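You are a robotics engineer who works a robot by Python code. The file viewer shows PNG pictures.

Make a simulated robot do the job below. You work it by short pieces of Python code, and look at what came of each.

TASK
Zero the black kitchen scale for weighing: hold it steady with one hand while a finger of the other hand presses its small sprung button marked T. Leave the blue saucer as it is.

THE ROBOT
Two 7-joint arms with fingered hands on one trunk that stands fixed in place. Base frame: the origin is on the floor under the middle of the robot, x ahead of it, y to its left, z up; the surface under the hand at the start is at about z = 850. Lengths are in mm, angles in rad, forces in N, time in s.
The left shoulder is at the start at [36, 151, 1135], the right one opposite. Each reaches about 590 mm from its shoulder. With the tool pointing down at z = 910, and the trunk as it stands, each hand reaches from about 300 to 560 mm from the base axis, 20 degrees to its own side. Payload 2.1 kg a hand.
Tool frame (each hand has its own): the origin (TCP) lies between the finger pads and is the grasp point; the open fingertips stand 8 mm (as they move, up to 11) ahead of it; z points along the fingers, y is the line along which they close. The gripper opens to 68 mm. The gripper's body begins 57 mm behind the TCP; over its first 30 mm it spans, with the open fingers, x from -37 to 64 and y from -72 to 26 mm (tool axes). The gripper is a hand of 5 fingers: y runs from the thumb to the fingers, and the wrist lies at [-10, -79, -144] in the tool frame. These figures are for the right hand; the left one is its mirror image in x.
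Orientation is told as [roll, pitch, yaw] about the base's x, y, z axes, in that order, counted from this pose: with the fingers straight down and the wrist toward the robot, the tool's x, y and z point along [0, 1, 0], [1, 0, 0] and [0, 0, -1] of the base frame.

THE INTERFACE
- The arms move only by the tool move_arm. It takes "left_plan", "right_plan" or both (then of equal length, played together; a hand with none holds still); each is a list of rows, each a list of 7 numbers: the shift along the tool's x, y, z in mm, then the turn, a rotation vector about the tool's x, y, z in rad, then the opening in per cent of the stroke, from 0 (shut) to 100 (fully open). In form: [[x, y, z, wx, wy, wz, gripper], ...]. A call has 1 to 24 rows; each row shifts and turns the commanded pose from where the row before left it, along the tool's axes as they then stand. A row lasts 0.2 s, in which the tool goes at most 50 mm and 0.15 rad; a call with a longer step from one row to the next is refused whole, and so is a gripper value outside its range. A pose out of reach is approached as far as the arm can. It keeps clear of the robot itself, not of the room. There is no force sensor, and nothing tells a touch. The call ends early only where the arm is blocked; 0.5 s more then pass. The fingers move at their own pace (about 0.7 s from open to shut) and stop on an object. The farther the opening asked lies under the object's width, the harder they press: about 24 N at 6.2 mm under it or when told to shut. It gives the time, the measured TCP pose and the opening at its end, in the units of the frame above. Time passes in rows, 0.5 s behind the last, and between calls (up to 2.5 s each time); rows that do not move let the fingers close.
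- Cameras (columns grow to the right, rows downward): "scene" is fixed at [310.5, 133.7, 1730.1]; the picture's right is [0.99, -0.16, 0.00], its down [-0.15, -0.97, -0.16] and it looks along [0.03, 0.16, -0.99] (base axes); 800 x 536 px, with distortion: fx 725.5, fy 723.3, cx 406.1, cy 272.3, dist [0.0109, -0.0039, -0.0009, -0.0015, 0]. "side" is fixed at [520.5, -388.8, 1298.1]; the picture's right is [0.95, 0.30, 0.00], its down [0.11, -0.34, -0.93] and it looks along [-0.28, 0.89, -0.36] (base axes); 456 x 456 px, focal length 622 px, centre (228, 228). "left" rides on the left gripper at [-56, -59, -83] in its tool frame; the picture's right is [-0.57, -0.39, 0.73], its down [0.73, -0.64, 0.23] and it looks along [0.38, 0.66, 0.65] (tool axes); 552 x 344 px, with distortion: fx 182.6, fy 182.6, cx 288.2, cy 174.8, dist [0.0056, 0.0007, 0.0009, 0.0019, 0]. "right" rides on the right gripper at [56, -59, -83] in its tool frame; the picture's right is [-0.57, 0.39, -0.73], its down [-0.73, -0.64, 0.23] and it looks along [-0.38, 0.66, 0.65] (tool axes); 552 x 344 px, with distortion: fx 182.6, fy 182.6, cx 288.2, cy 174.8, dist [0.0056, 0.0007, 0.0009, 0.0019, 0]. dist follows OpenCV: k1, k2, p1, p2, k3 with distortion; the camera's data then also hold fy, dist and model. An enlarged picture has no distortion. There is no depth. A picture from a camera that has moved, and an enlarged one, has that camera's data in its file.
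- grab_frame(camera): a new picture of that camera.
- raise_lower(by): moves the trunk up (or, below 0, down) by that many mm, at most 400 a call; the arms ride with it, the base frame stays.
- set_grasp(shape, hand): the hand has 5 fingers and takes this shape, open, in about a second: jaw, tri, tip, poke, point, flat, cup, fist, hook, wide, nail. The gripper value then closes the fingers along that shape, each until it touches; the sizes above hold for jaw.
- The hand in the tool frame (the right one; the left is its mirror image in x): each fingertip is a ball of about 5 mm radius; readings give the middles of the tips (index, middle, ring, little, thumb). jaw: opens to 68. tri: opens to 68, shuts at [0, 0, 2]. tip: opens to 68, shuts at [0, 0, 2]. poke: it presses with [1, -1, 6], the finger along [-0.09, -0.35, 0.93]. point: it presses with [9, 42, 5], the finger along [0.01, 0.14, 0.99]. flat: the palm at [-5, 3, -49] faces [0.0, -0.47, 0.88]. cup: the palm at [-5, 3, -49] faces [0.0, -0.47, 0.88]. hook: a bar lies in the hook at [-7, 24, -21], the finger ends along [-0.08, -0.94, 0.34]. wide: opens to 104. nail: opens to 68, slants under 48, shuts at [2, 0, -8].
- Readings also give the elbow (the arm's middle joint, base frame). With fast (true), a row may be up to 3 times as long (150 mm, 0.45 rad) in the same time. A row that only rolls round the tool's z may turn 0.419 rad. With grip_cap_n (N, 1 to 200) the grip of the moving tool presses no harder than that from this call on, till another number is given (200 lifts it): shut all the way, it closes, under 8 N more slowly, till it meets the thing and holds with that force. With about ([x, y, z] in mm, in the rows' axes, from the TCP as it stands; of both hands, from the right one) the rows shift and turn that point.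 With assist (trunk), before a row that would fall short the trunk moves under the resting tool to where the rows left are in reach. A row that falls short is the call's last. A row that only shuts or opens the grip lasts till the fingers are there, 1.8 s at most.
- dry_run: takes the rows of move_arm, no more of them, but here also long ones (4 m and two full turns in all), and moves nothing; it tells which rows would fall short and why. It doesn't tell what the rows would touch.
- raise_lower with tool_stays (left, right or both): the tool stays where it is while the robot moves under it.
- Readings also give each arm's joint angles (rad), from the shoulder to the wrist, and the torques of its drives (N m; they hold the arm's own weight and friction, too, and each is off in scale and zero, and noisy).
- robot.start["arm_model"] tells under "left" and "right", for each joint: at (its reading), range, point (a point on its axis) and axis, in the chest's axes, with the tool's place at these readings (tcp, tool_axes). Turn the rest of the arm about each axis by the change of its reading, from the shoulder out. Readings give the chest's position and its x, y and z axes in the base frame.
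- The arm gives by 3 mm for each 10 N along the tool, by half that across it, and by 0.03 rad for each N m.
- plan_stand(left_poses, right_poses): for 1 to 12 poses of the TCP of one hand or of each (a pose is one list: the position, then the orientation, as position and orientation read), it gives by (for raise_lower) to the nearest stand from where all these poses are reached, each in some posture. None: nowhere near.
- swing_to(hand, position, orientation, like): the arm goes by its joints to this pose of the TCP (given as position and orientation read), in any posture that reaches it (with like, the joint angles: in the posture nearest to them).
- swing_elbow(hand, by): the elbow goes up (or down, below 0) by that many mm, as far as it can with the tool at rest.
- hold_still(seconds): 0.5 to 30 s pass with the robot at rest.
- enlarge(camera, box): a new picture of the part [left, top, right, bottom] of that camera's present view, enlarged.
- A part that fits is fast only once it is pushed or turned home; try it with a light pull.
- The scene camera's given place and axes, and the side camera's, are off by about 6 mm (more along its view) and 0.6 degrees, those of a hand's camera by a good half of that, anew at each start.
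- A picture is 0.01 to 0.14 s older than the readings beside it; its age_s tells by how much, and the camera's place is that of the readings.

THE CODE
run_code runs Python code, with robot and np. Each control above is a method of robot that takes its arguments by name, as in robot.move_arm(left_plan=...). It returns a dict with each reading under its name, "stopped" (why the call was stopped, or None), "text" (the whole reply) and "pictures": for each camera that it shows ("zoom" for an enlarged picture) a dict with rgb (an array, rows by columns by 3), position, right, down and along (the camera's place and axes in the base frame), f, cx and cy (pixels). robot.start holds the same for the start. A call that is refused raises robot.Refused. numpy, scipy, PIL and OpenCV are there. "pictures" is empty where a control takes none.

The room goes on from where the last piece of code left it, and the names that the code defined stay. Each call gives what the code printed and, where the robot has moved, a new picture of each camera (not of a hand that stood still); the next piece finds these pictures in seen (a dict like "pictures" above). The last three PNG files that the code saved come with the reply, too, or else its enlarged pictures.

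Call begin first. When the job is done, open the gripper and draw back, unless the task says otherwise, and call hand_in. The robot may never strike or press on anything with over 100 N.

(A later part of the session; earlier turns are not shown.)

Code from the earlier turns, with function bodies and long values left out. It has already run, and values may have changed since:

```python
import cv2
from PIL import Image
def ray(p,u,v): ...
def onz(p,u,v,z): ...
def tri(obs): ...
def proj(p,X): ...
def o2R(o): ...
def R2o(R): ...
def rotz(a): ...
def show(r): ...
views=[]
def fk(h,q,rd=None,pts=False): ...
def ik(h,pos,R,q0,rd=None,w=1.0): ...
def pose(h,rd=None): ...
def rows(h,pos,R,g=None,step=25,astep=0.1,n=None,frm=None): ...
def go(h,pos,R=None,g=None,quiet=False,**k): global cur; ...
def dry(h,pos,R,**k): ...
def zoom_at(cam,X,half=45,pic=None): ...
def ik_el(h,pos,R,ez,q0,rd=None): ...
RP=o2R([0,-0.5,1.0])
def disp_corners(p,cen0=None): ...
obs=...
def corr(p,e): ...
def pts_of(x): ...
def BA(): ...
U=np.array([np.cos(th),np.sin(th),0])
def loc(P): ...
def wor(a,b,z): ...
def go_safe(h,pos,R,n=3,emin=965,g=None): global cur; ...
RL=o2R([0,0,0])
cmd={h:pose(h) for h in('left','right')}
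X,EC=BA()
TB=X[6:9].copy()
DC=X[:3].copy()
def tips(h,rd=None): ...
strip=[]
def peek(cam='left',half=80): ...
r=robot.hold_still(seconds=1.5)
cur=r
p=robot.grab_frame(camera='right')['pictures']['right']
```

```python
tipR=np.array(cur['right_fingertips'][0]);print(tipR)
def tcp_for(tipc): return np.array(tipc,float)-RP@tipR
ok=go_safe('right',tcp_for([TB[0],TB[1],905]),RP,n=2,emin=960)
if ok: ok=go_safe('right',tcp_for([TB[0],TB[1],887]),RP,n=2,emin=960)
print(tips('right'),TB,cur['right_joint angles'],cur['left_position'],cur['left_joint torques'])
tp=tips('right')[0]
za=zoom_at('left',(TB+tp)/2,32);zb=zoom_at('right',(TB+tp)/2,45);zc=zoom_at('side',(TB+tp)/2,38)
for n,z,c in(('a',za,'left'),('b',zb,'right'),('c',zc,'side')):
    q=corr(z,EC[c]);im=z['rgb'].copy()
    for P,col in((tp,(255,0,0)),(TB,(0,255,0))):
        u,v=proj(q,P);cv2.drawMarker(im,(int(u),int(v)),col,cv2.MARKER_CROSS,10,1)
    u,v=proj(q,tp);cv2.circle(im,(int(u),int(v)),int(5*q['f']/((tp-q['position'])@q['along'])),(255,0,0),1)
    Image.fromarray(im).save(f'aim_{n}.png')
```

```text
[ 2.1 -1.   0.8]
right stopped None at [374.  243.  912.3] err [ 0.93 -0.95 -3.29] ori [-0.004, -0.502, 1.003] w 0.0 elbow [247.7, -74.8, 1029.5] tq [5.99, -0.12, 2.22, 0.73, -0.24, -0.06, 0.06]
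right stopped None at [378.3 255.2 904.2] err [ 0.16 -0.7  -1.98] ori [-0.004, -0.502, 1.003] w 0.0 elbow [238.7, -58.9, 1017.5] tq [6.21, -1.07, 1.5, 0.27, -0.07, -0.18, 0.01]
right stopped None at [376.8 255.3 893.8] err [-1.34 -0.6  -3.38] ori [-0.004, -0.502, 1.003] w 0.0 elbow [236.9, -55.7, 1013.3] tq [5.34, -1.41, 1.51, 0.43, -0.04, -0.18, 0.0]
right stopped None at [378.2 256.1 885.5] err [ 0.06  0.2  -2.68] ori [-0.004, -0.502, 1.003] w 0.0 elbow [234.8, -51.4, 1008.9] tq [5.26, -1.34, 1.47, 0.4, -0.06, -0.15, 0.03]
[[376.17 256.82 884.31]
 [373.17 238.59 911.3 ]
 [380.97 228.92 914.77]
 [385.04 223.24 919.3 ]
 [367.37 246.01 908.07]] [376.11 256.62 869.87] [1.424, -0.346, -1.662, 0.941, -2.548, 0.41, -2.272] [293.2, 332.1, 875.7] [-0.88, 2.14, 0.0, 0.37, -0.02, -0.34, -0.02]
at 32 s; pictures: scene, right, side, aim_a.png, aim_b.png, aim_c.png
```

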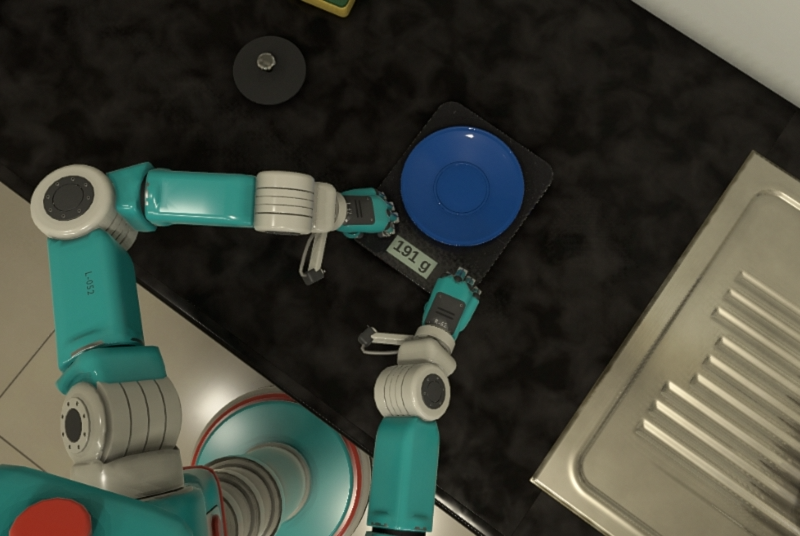

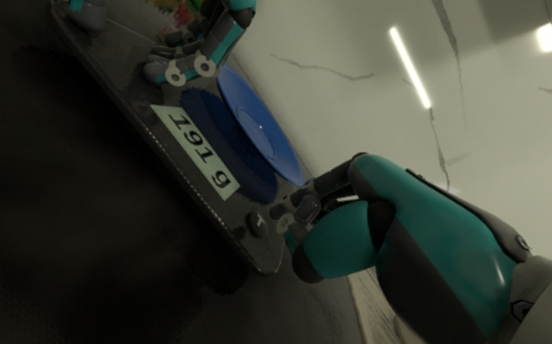

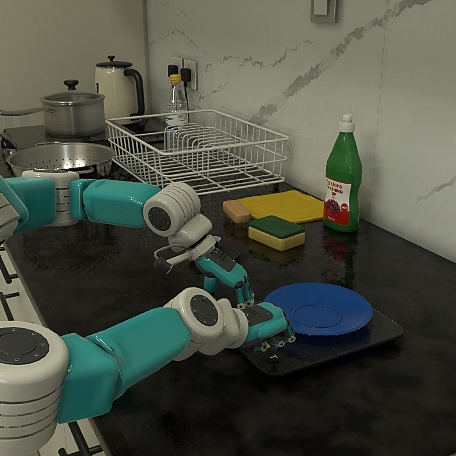

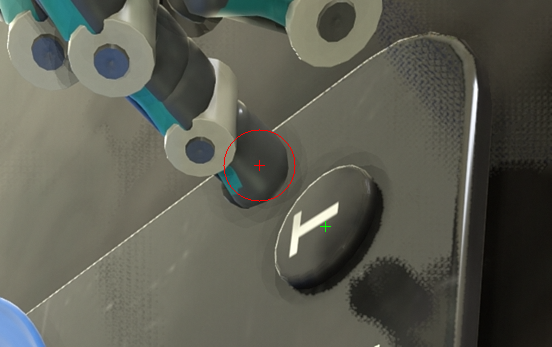

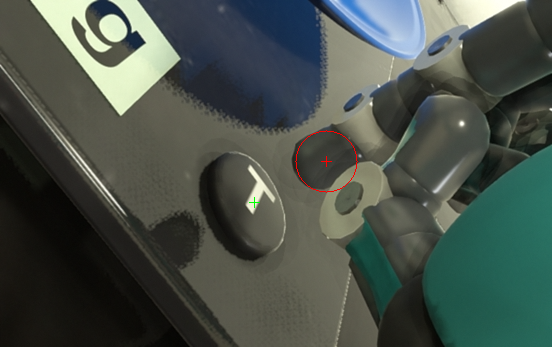

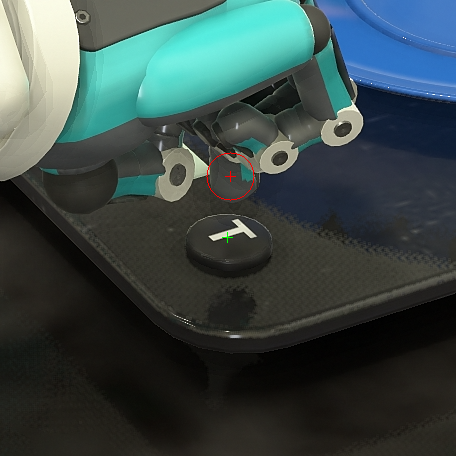

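```python
print('thumb joint',tri([(corr(za,EC['left']),338,20),(corr(zb,EC['right']),348,197),(corr(zc,EC['side']),175,172)]))
print(dry('right',tcp_for([TB[0],TB[1],868]),RP,step=3))
for zz in(882,879,877):
    r=go('right',tcp_for([TB[0],TB[1],zz]),RP,step=3)
    print(' tip',tips('right')[0],r['right_fingertips'][0],'left',r['left_position'],r['left_joint torques'])
    z=zoom_at('left',DC+25*U,62)
    if r['stopped']: break
```

```text
thumb joint (array([366.1 , 243.46, 891.31]), [2.5, 2.2, 1.6])
every row is in reach
right fingertips at the last pose, as now bent (base frame): [[376.0, 257.0, 866.0], [373.0, 238.0, 893.0], [380.0, 229.0, 896.0], [385.0, 223.0, 901.0], [366.0, 246.0, 890.0]]
right stopped None at [378.5 256.6 880.4] err [ 0.36  0.7  -2.78] ori [-0.004, -0.502, 1.003] w 0.0 elbow [234.5, -56.0, 1007.4] tq [5.49, -0.74, 1.49, 0.81, -0.11, -0.14, 0.05]
 tip [376.47 257.32 879.21] [2.1, -1.0, 0.8] left [293.0, 332.1, 875.7] [-0.95, 2.95, 0.03, 0.17, 0.08, -0.34, -0.02]
right stopped None at [377.5 256.6 877.2] err [-0.64  0.7  -2.98] ori [-0.004, -0.502, 1.003] w 0.0 elbow [232.1, -51.1, 1004.6] tq [5.84, -1.44, 1.36, 0.34, -0.07, -0.18, 0.01]
 tip [375.47 257.32 876.01] [2.1, -1.0, 0.8] left [292.4, 332.4, 873.8] [-1.02, 2.24, 0.45, 0.46, -0.02, -0.38, -0.02]
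right stopped None at [377.6 257.  876.6] err [-0.54  1.1  -1.58] ori [-0.006, -0.502, 1.003] w 0.0 elbow [230.7, -53.4, 1004.4] tq [5.44, -1.27, 1.42, 0.4, -0.02, -0.16, 0.0]
 tip [375.57 257.72 875.41] [2.1, -1.0, 0.8] left [292.0, 333.0, 874.3] [-0.39, 3.9, 0.6, -0.11, 0.18, -0.38, 0.0]
at 34 s; pictures: scene, right, left, side, 137_zoom.png, 140_zoom.png, 143_zoom.png
```

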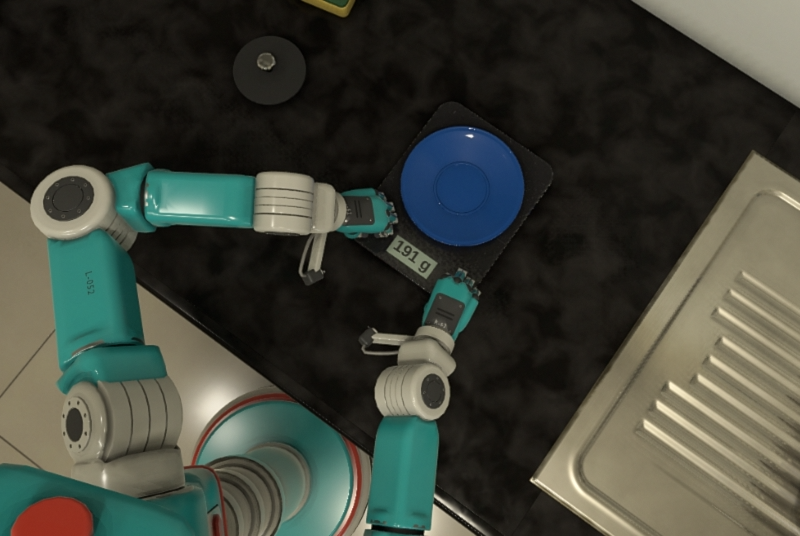

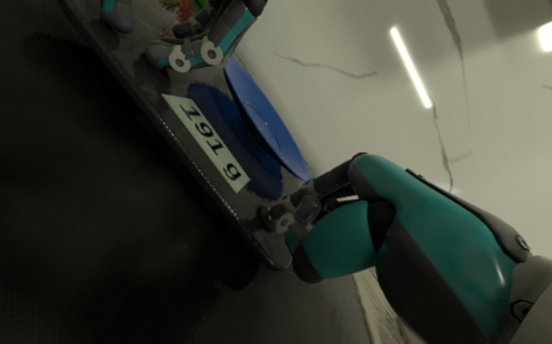

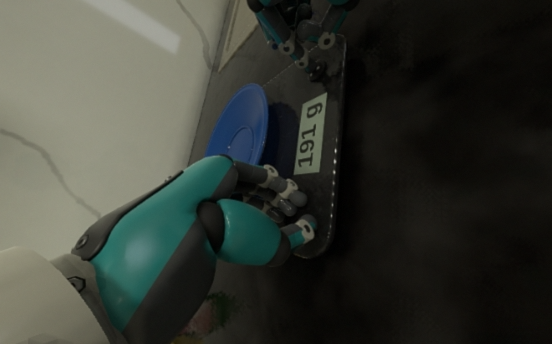

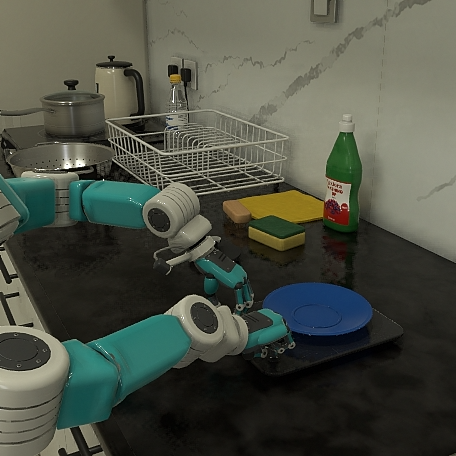

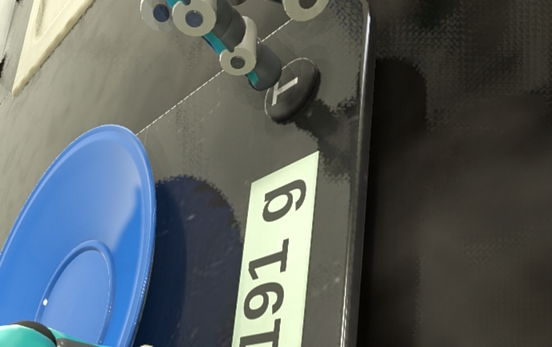

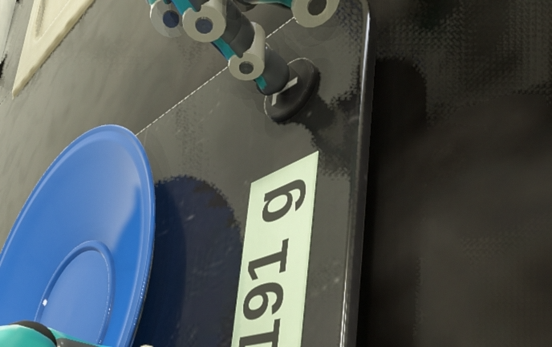

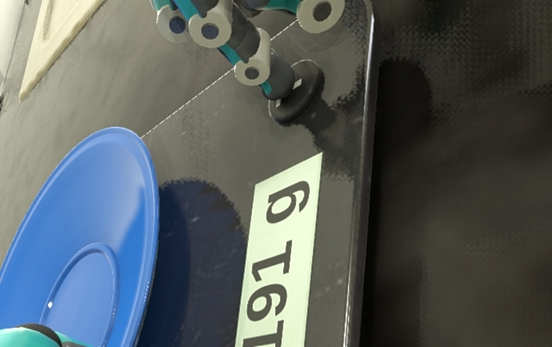

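```python
print(cur['left_fingertips'],cur['left_gripper_width'])
for zz in(875,873):
    r=go('right',tcp_for([TB[0],TB[1],zz]),RP,step=3)
    print(' tip',tips('right')[0],r['right_fingertips'][0],'left',r['left_position'],r['left_joint torques'],r['left_fingertips'])
    z=zoom_at('left',DC+15*U,72)
    if r['stopped']: break
z=zoom_at('right',TB,40)
```

```text
[[-4.7, 10.1, 2.3], [7.1, 10.2, 1.5], [17.8, 13.2, -0.4], [27.9, 15.2, -7.8], [0.5, -8.4, 1.7]] 14.6
right stopped None at [377.9 255.6 875. ] err [-0.24 -0.3  -1.18] ori [0.005, -0.498, 0.996] w 0.0 elbow [230.2, -51.5, 1006.1] tq [5.35, -1.66, 1.24, 0.34, -0.03, -0.1, 0.03]
 tip [377.03 257.04 873.02] [1.5, -0.3, 2.1] left [292.2, 332.4, 875.8] [-0.97, 3.03, 0.07, -0.42, 0.04, -0.47, -0.04] [[-3.9, 13.2, 2.9], [6.8, 14.4, 1.6], [17.8, 13.2, -0.4], [27.9, 15.2, -7.8], [0.0, -12.8, 1.7]]
right stopped None at [377.6 254.  874.2] err [-0.54 -1.9   0.02] ori [0.005, -0.497, 0.998] w 0.0 elbow [231.9, -52.1, 1000.0] tq [4.63, -1.19, 0.78, 0.09, 0.04, 0.04, -0.05]
 tip [376.75 256.2  872.69] [1.9, 0.5, 2.0] left [292.4, 332.4, 876.1] [-1.04, 2.99, -0.1, -0.54, 0.09, -0.69, -0.07] [[-4.3, 15.0, 3.0], [8.5, 14.5, 3.0], [17.8, 13.2, -0.4], [27.9, 15.2, -7.8], [0.5, -14.8, 1.8]]
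at 36 s; pictures: scene, right, left, side, 147_zoom.png, 150_zoom.png, 152_zoom.png
```

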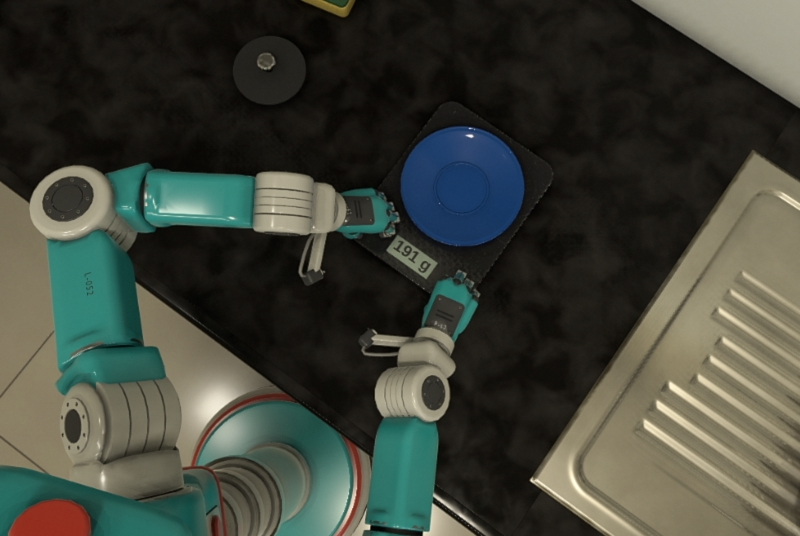

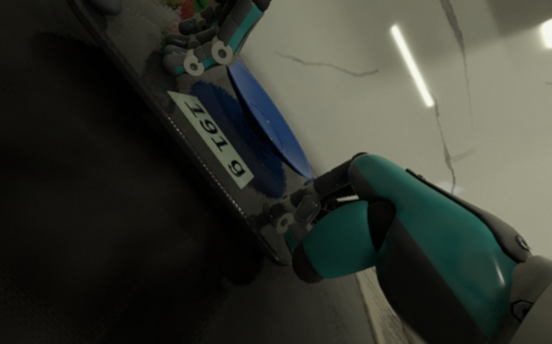

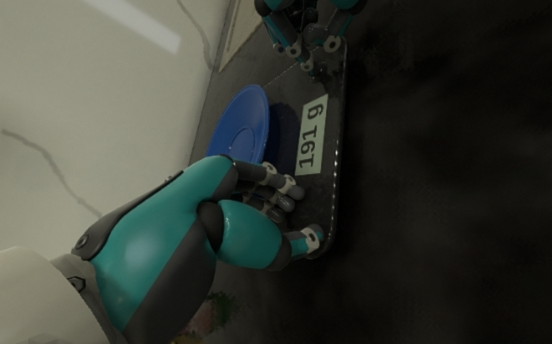

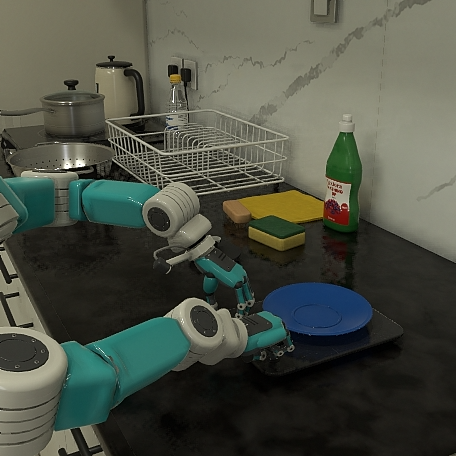

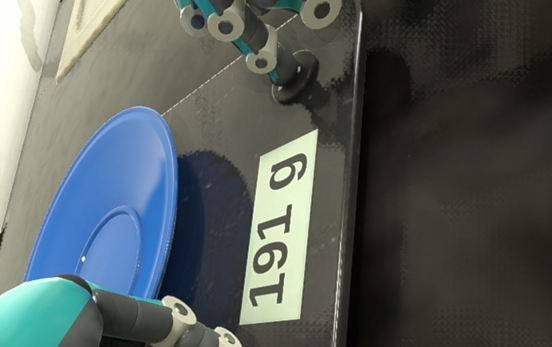

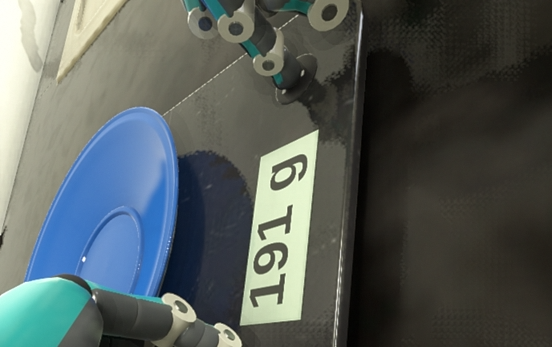

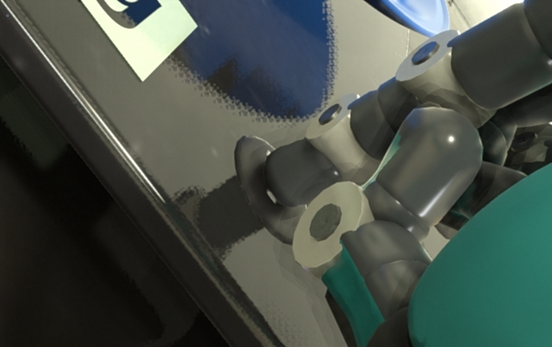

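```python
r=go('right',tcp_for([TB[0],TB[1],871.5]),RP,step=3)
print(' tip',tips('right')[0],r['right_fingertips'][0],'left',r['left_position'],r['left_joint torques'],r['left_fingertips'])
z=zoom_at('left',DC+15*U,72)
r=go('right',tcp_for([TB[0],TB[1],888]),RP,step=5)
print(' tip',tips('right')[0],r['right_fingertips'][0],'left',r['left_position'],r['left_joint torques'],r['left_fingertips'])
z=zoom_at('left',DC+15*U,72)
```

```text
right stopped None at [377.7 254.7 872.7] err [-0.44 -1.2   0.02] ori [0.004, -0.497, 0.998] w 0.0 elbow [232.6, -53.3, 999.4] tq [4.3, -1.59, 0.57, 0.59, 0.13, 0.13, 0.01]
 tip [376.74 257.29 871.11] [2.2, 0.7, 2.2] left [294.4, 332.3, 877.0] [-1.38, 2.97, -0.81, -0.68, 0.13, -0.83, -0.04] [[-4.4, 15.7, 2.9], [8.9, 13.9, 2.5], [17.8, 13.2, -0.4], [27.9, 15.2, -7.8], [0.4, -16.4, 2.8]]
right stopped None at [377.2 256.2 888.2] err [-0.94  0.3  -0.98] ori [0.006, -0.497, 0.997] w 0.0 elbow [236.7, -52.3, 1007.8] tq [6.17, -1.42, 1.52, 0.25, -0.02, -0.16, 0.01]
 tip [375.63 256.93 885.92] [1.7, -1.3, 1.9] left [292.6, 332.6, 876.4] [-0.73, 3.57, 0.25, -0.7, -0.17, -0.17, -0.04] [[-4.5, 12.4, 1.9], [6.6, 12.8, 1.9], [17.8, 13.2, -0.4], [27.9, 15.2, -7.8], [0.6, -16.2, 1.9]]
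at 38 s; pictures: scene, right, side, 156_zoom.png, 159_zoom.png
```

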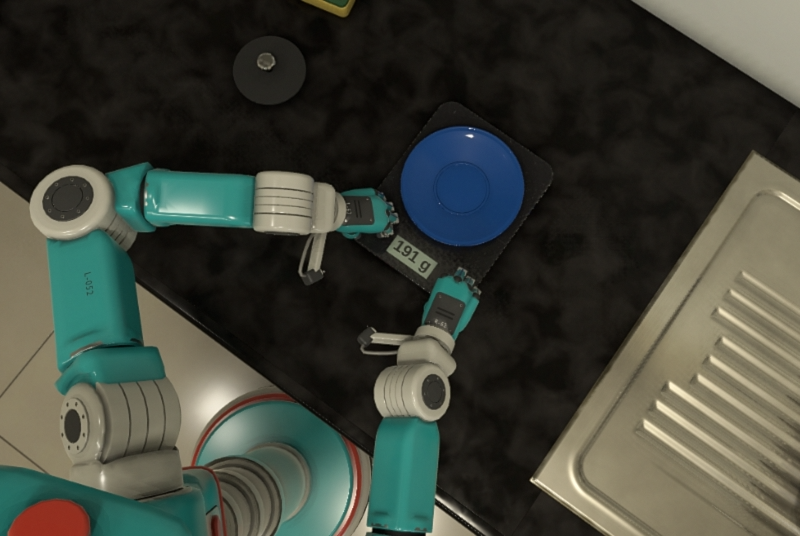

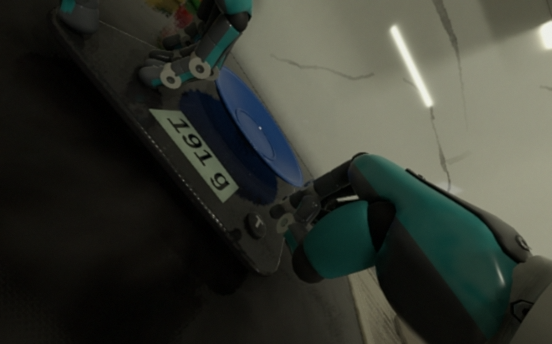

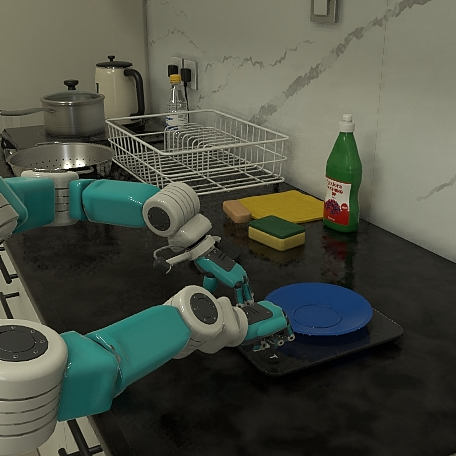

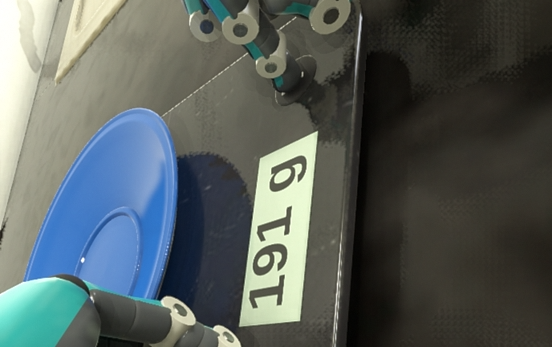

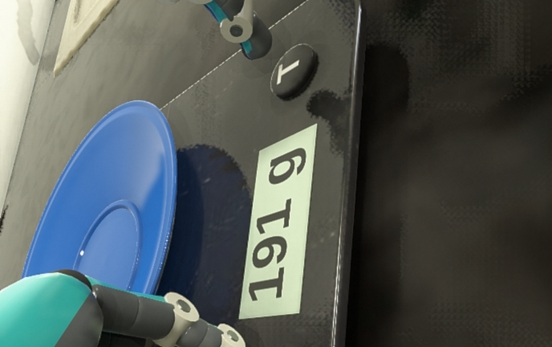

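```python
r=robot.hold_still(seconds=3);cur=r
print('left',r['left_position'],r['left_joint torques'],r['left_fingertips'],r['right_joint torques'])
z=zoom_at('left',DC+15*U,72)
z=zoom_at('side',TB,25)
```

```text
left [292.3, 331.9, 874.8] [-0.99, 1.85, 0.5, -0.44, -0.07, -0.69, -0.07] [[-4.5, 12.4, 1.9], [6.6, 12.8, 1.9], [17.8, 13.2, -0.4], [27.9, 15.2, -7.8], [-0.4, -9.4, 1.1]] [5.49, -1.52, 1.57, 0.3, -0.06, -0.16, 0.02]
at 41 s; pictures: scene, side, 163_zoom.png, 165_zoom.png
```

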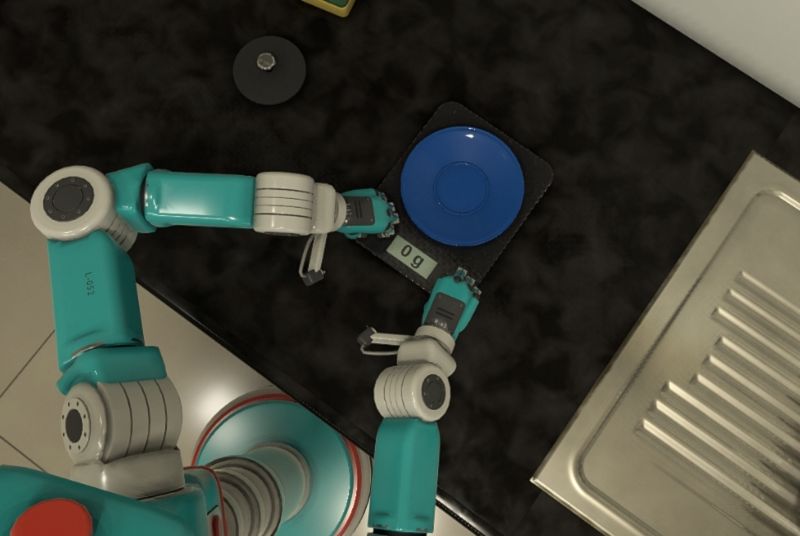

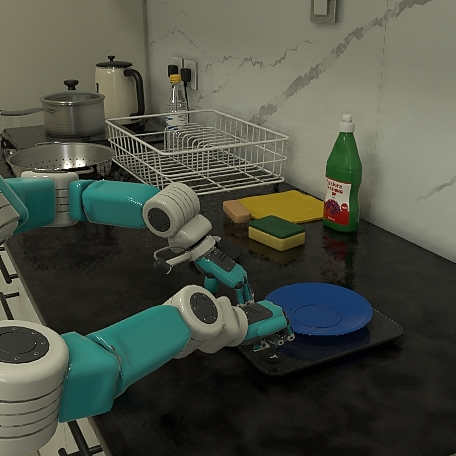

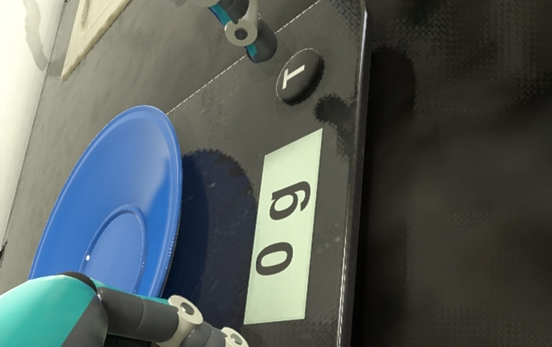

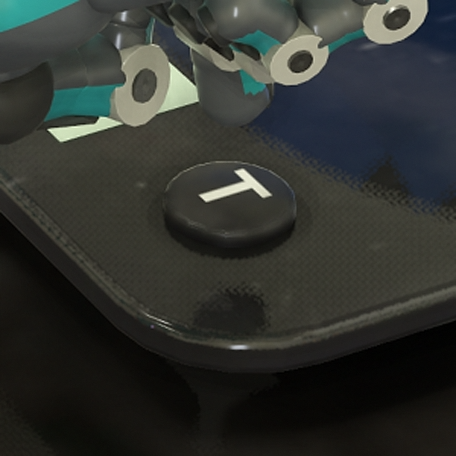

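```python
ok=go_safe('right',cmd['right'][0]+[-3,-8,35],RP,n=1,emin=960)
if ok: ok=go_safe('right',[350,180,985],RP,n=3,emin=960)
if ok:
    go('left',[292,332,890],RL,step=5)
    ok=go_safe('left',[292,332,950],RL,n=4,emin=975)
r=robot.hold_still(seconds=3);cur=r
z=robot.enlarge(camera='scene',box=[335,85,575,325])
```

```text
right stopped None at [374.5 248.1 921.7] err [-0.64  0.2  -2.48] ori [0.006, -0.497, 0.997] w 0.0 elbow [245.3, -68.3, 1026.4] tq [5.52, -0.65, 2.06, 0.42, -0.14, -0.22, 0.0]
right stopped None at [366.1 225.1 942.6] err [-0.66 -0.17 -1.85] ori [0.005, -0.498, 0.996] w 0.0 elbow [258.9, -95.6, 1039.1] tq [6.13, -0.7, 2.12, -0.03, -0.07, -0.17, -0.02]
right stopped None at [357.5 200.5 963.2] err [-0.88 -2.13 -1.53] ori [0.005, -0.498, 0.996] w 0.0 elbow [261.2, -126.6, 1049.8] tq [5.65, -0.64, 2.21, 0.19, -0.15, -0.14, 0.0]
right stopped None at [349.5 178.  985.3] err [-0.5 -2.   0.3] ori [0.004, -0.498, 0.998] w 0.0 elbow [262.5, -148.5, 1059.1] tq [5.82, -0.43, 2.32, 0.03, -0.11, -0.15, 0.01]
left stopped None at [292.8 332.6 889.3] err [ 0.8  0.6 -0.7] ori [0.001, -0.002, 0.002] w 15.3 elbow [10.0, 362.0, 1011.5] tq [1.05, 4.76, 3.08, 1.01, -0.02, 0.13, 0.03]
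left stopped None at [293.  332.5 904.1] err [ 1.   0.5 -0.9] ori [0.001, -0.002, 0.002] w 15.0 elbow [11.9, 363.6, 1012.1] tq [1.25, 4.61, 3.25, 0.19, 0.01, 0.12, 0.03]
left stopped None at [291.8 331.4 919.6] err [-0.2 -0.6 -0.4] ori [0.001, -0.002, 0.002] w 15.0 elbow [14.1, 368.0, 1016.1] tq [1.43, 4.9, 2.84, 0.39, 0.03, 0.18, -0.01]
left stopped None at [292.6 331.9 933.6] err [ 0.6 -0.1 -1.4] ori [0.001, -0.002, 0.002] w 15.0 elbow [19.4, 363.9, 1017.7] tq [1.4, 4.74, 3.06, 0.57, -0.05, 0.14, 0.03]
left stopped None at [291.9 331.8 949.8] err [-0.1 -0.2 -0.2] ori [0.001, 0.0, 0.002] w 15.0 elbow [21.1, 367.1, 1021.0] tq [1.32, 4.97, 2.86, 0.06, -0.06, 0.17, 0.03]
at 52 s; pictures: scene, right, left, side, 177_zoom.png
```

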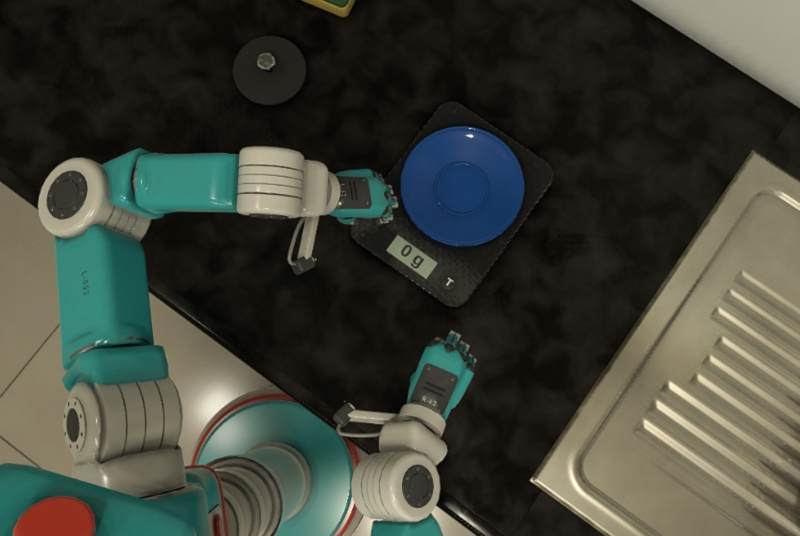

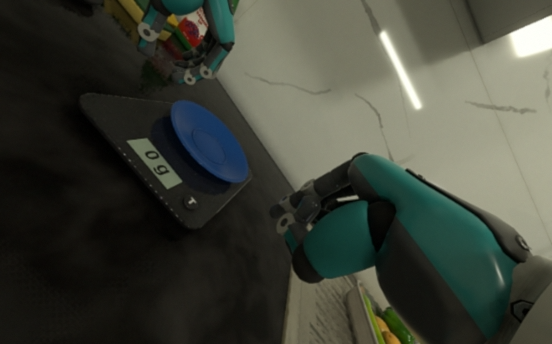

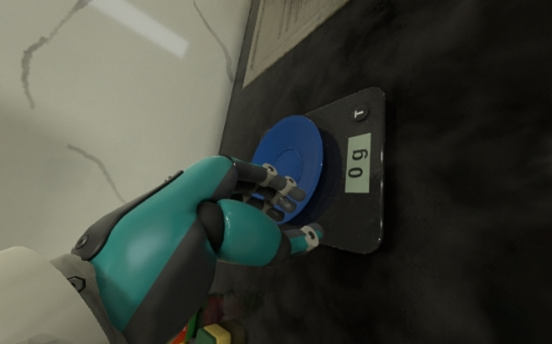

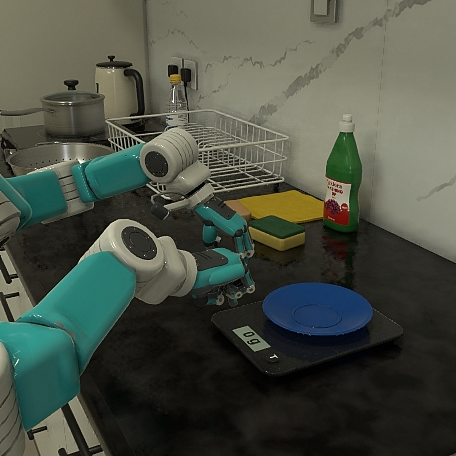

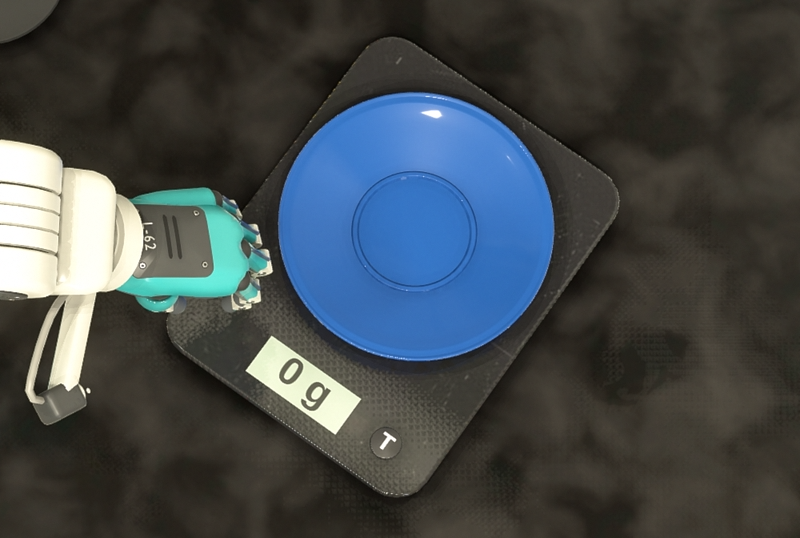

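```python
r=robot.raise_lower(by=90);cur=r;print(r['stopped'],r['left_position'],r['left_elbow'],r['right_position'],r['right_elbow'])
cmd={h:pose(h) for h in('left','right')}
r=robot.set_grasp(shape='jaw',hand='right');cur=r
r=robot.move_arm(left_plan=[[0,0,0,0,0,0,100]],right_plan=[[0,0,0,0,0,0,100]]);cur=r
r=robot.hold_still(seconds=4);cur=r;show(r)
z=robot.enlarge(camera='scene',box=[335,85,575,325])
```

```text
None [292.4, 331.8, 1038.5] [38.3, 355.0, 1073.4] [349.8, 179.8, 1071.6] [253.8, -146.0, 1156.2]
stopped None
clock 59.4
left_position [292.6, 332.3, 1039.2]
left_orientation [0.001, -0.002, 0.002]
left_gripper_width 64.8
left_elbow [38.3, 355.0, 1073.4]
left_joint angles [-0.147, 1.161, 0.712, 2.07, 1.246, -1.532, 0.211]
left_joint torques [1.6, 6.28, 2.67, 0.82, -0.06, 0.17, 0.01]
right_position [350.8, 179.6, 1072.9]
right_orientation [-0.004, -0.498, 1.003]
right_gripper_width 62.2
right_elbow [253.8, -146.0, 1156.2]
right_joint angles [1.667, 0.094, -1.548, 1.67, -2.402, 0.717, -2.162]
right_joint torques [5.87, 0.3, 2.45, 0.13, -0.22, -0.1, 0.05]
chest position [19.3, 2.3, 1150.8]
chest axes [[0.9975, -0.0002, -0.0704], [0.0, 1.0, -0.0024], [0.0704, 0.0024, 0.9975]]
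at 59 s; pictures: scene, right, left, side, 183_zoom.png
```

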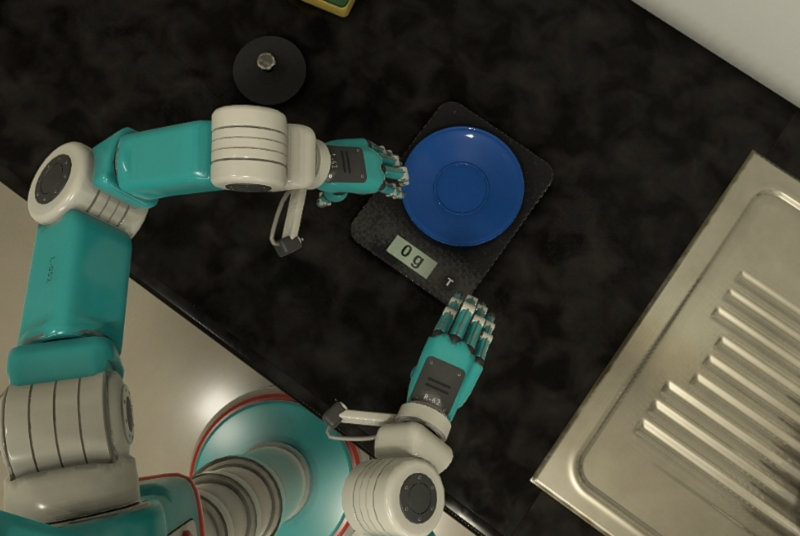

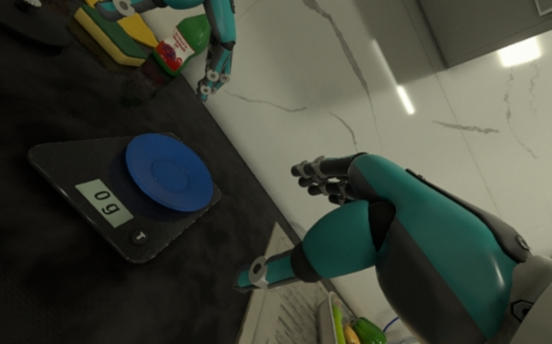

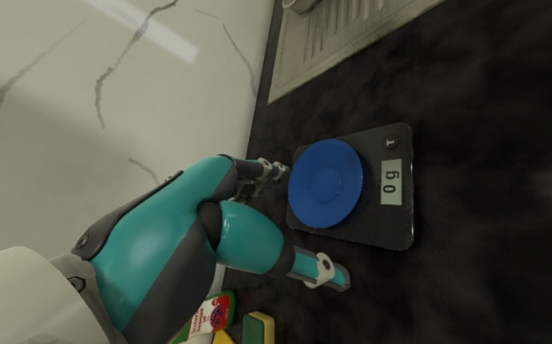

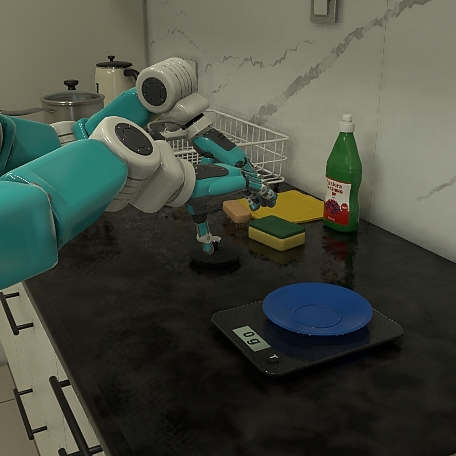

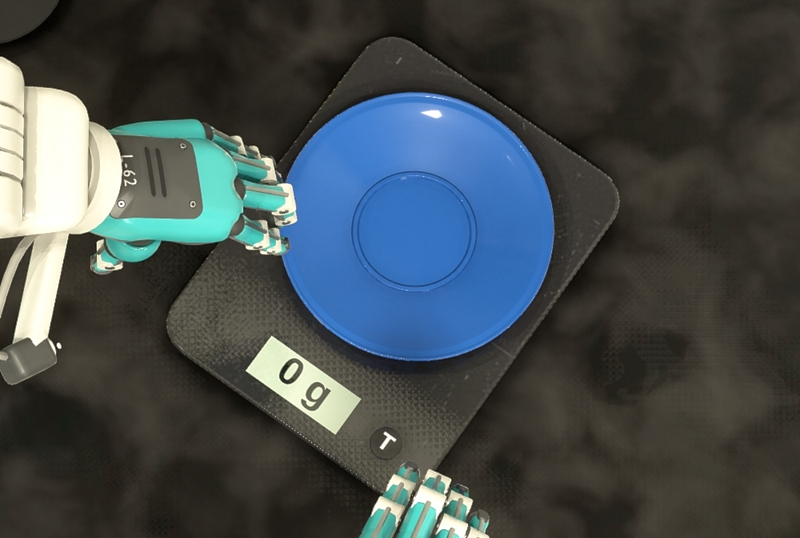

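Request:
hand_in()

```text
Handed in.
```

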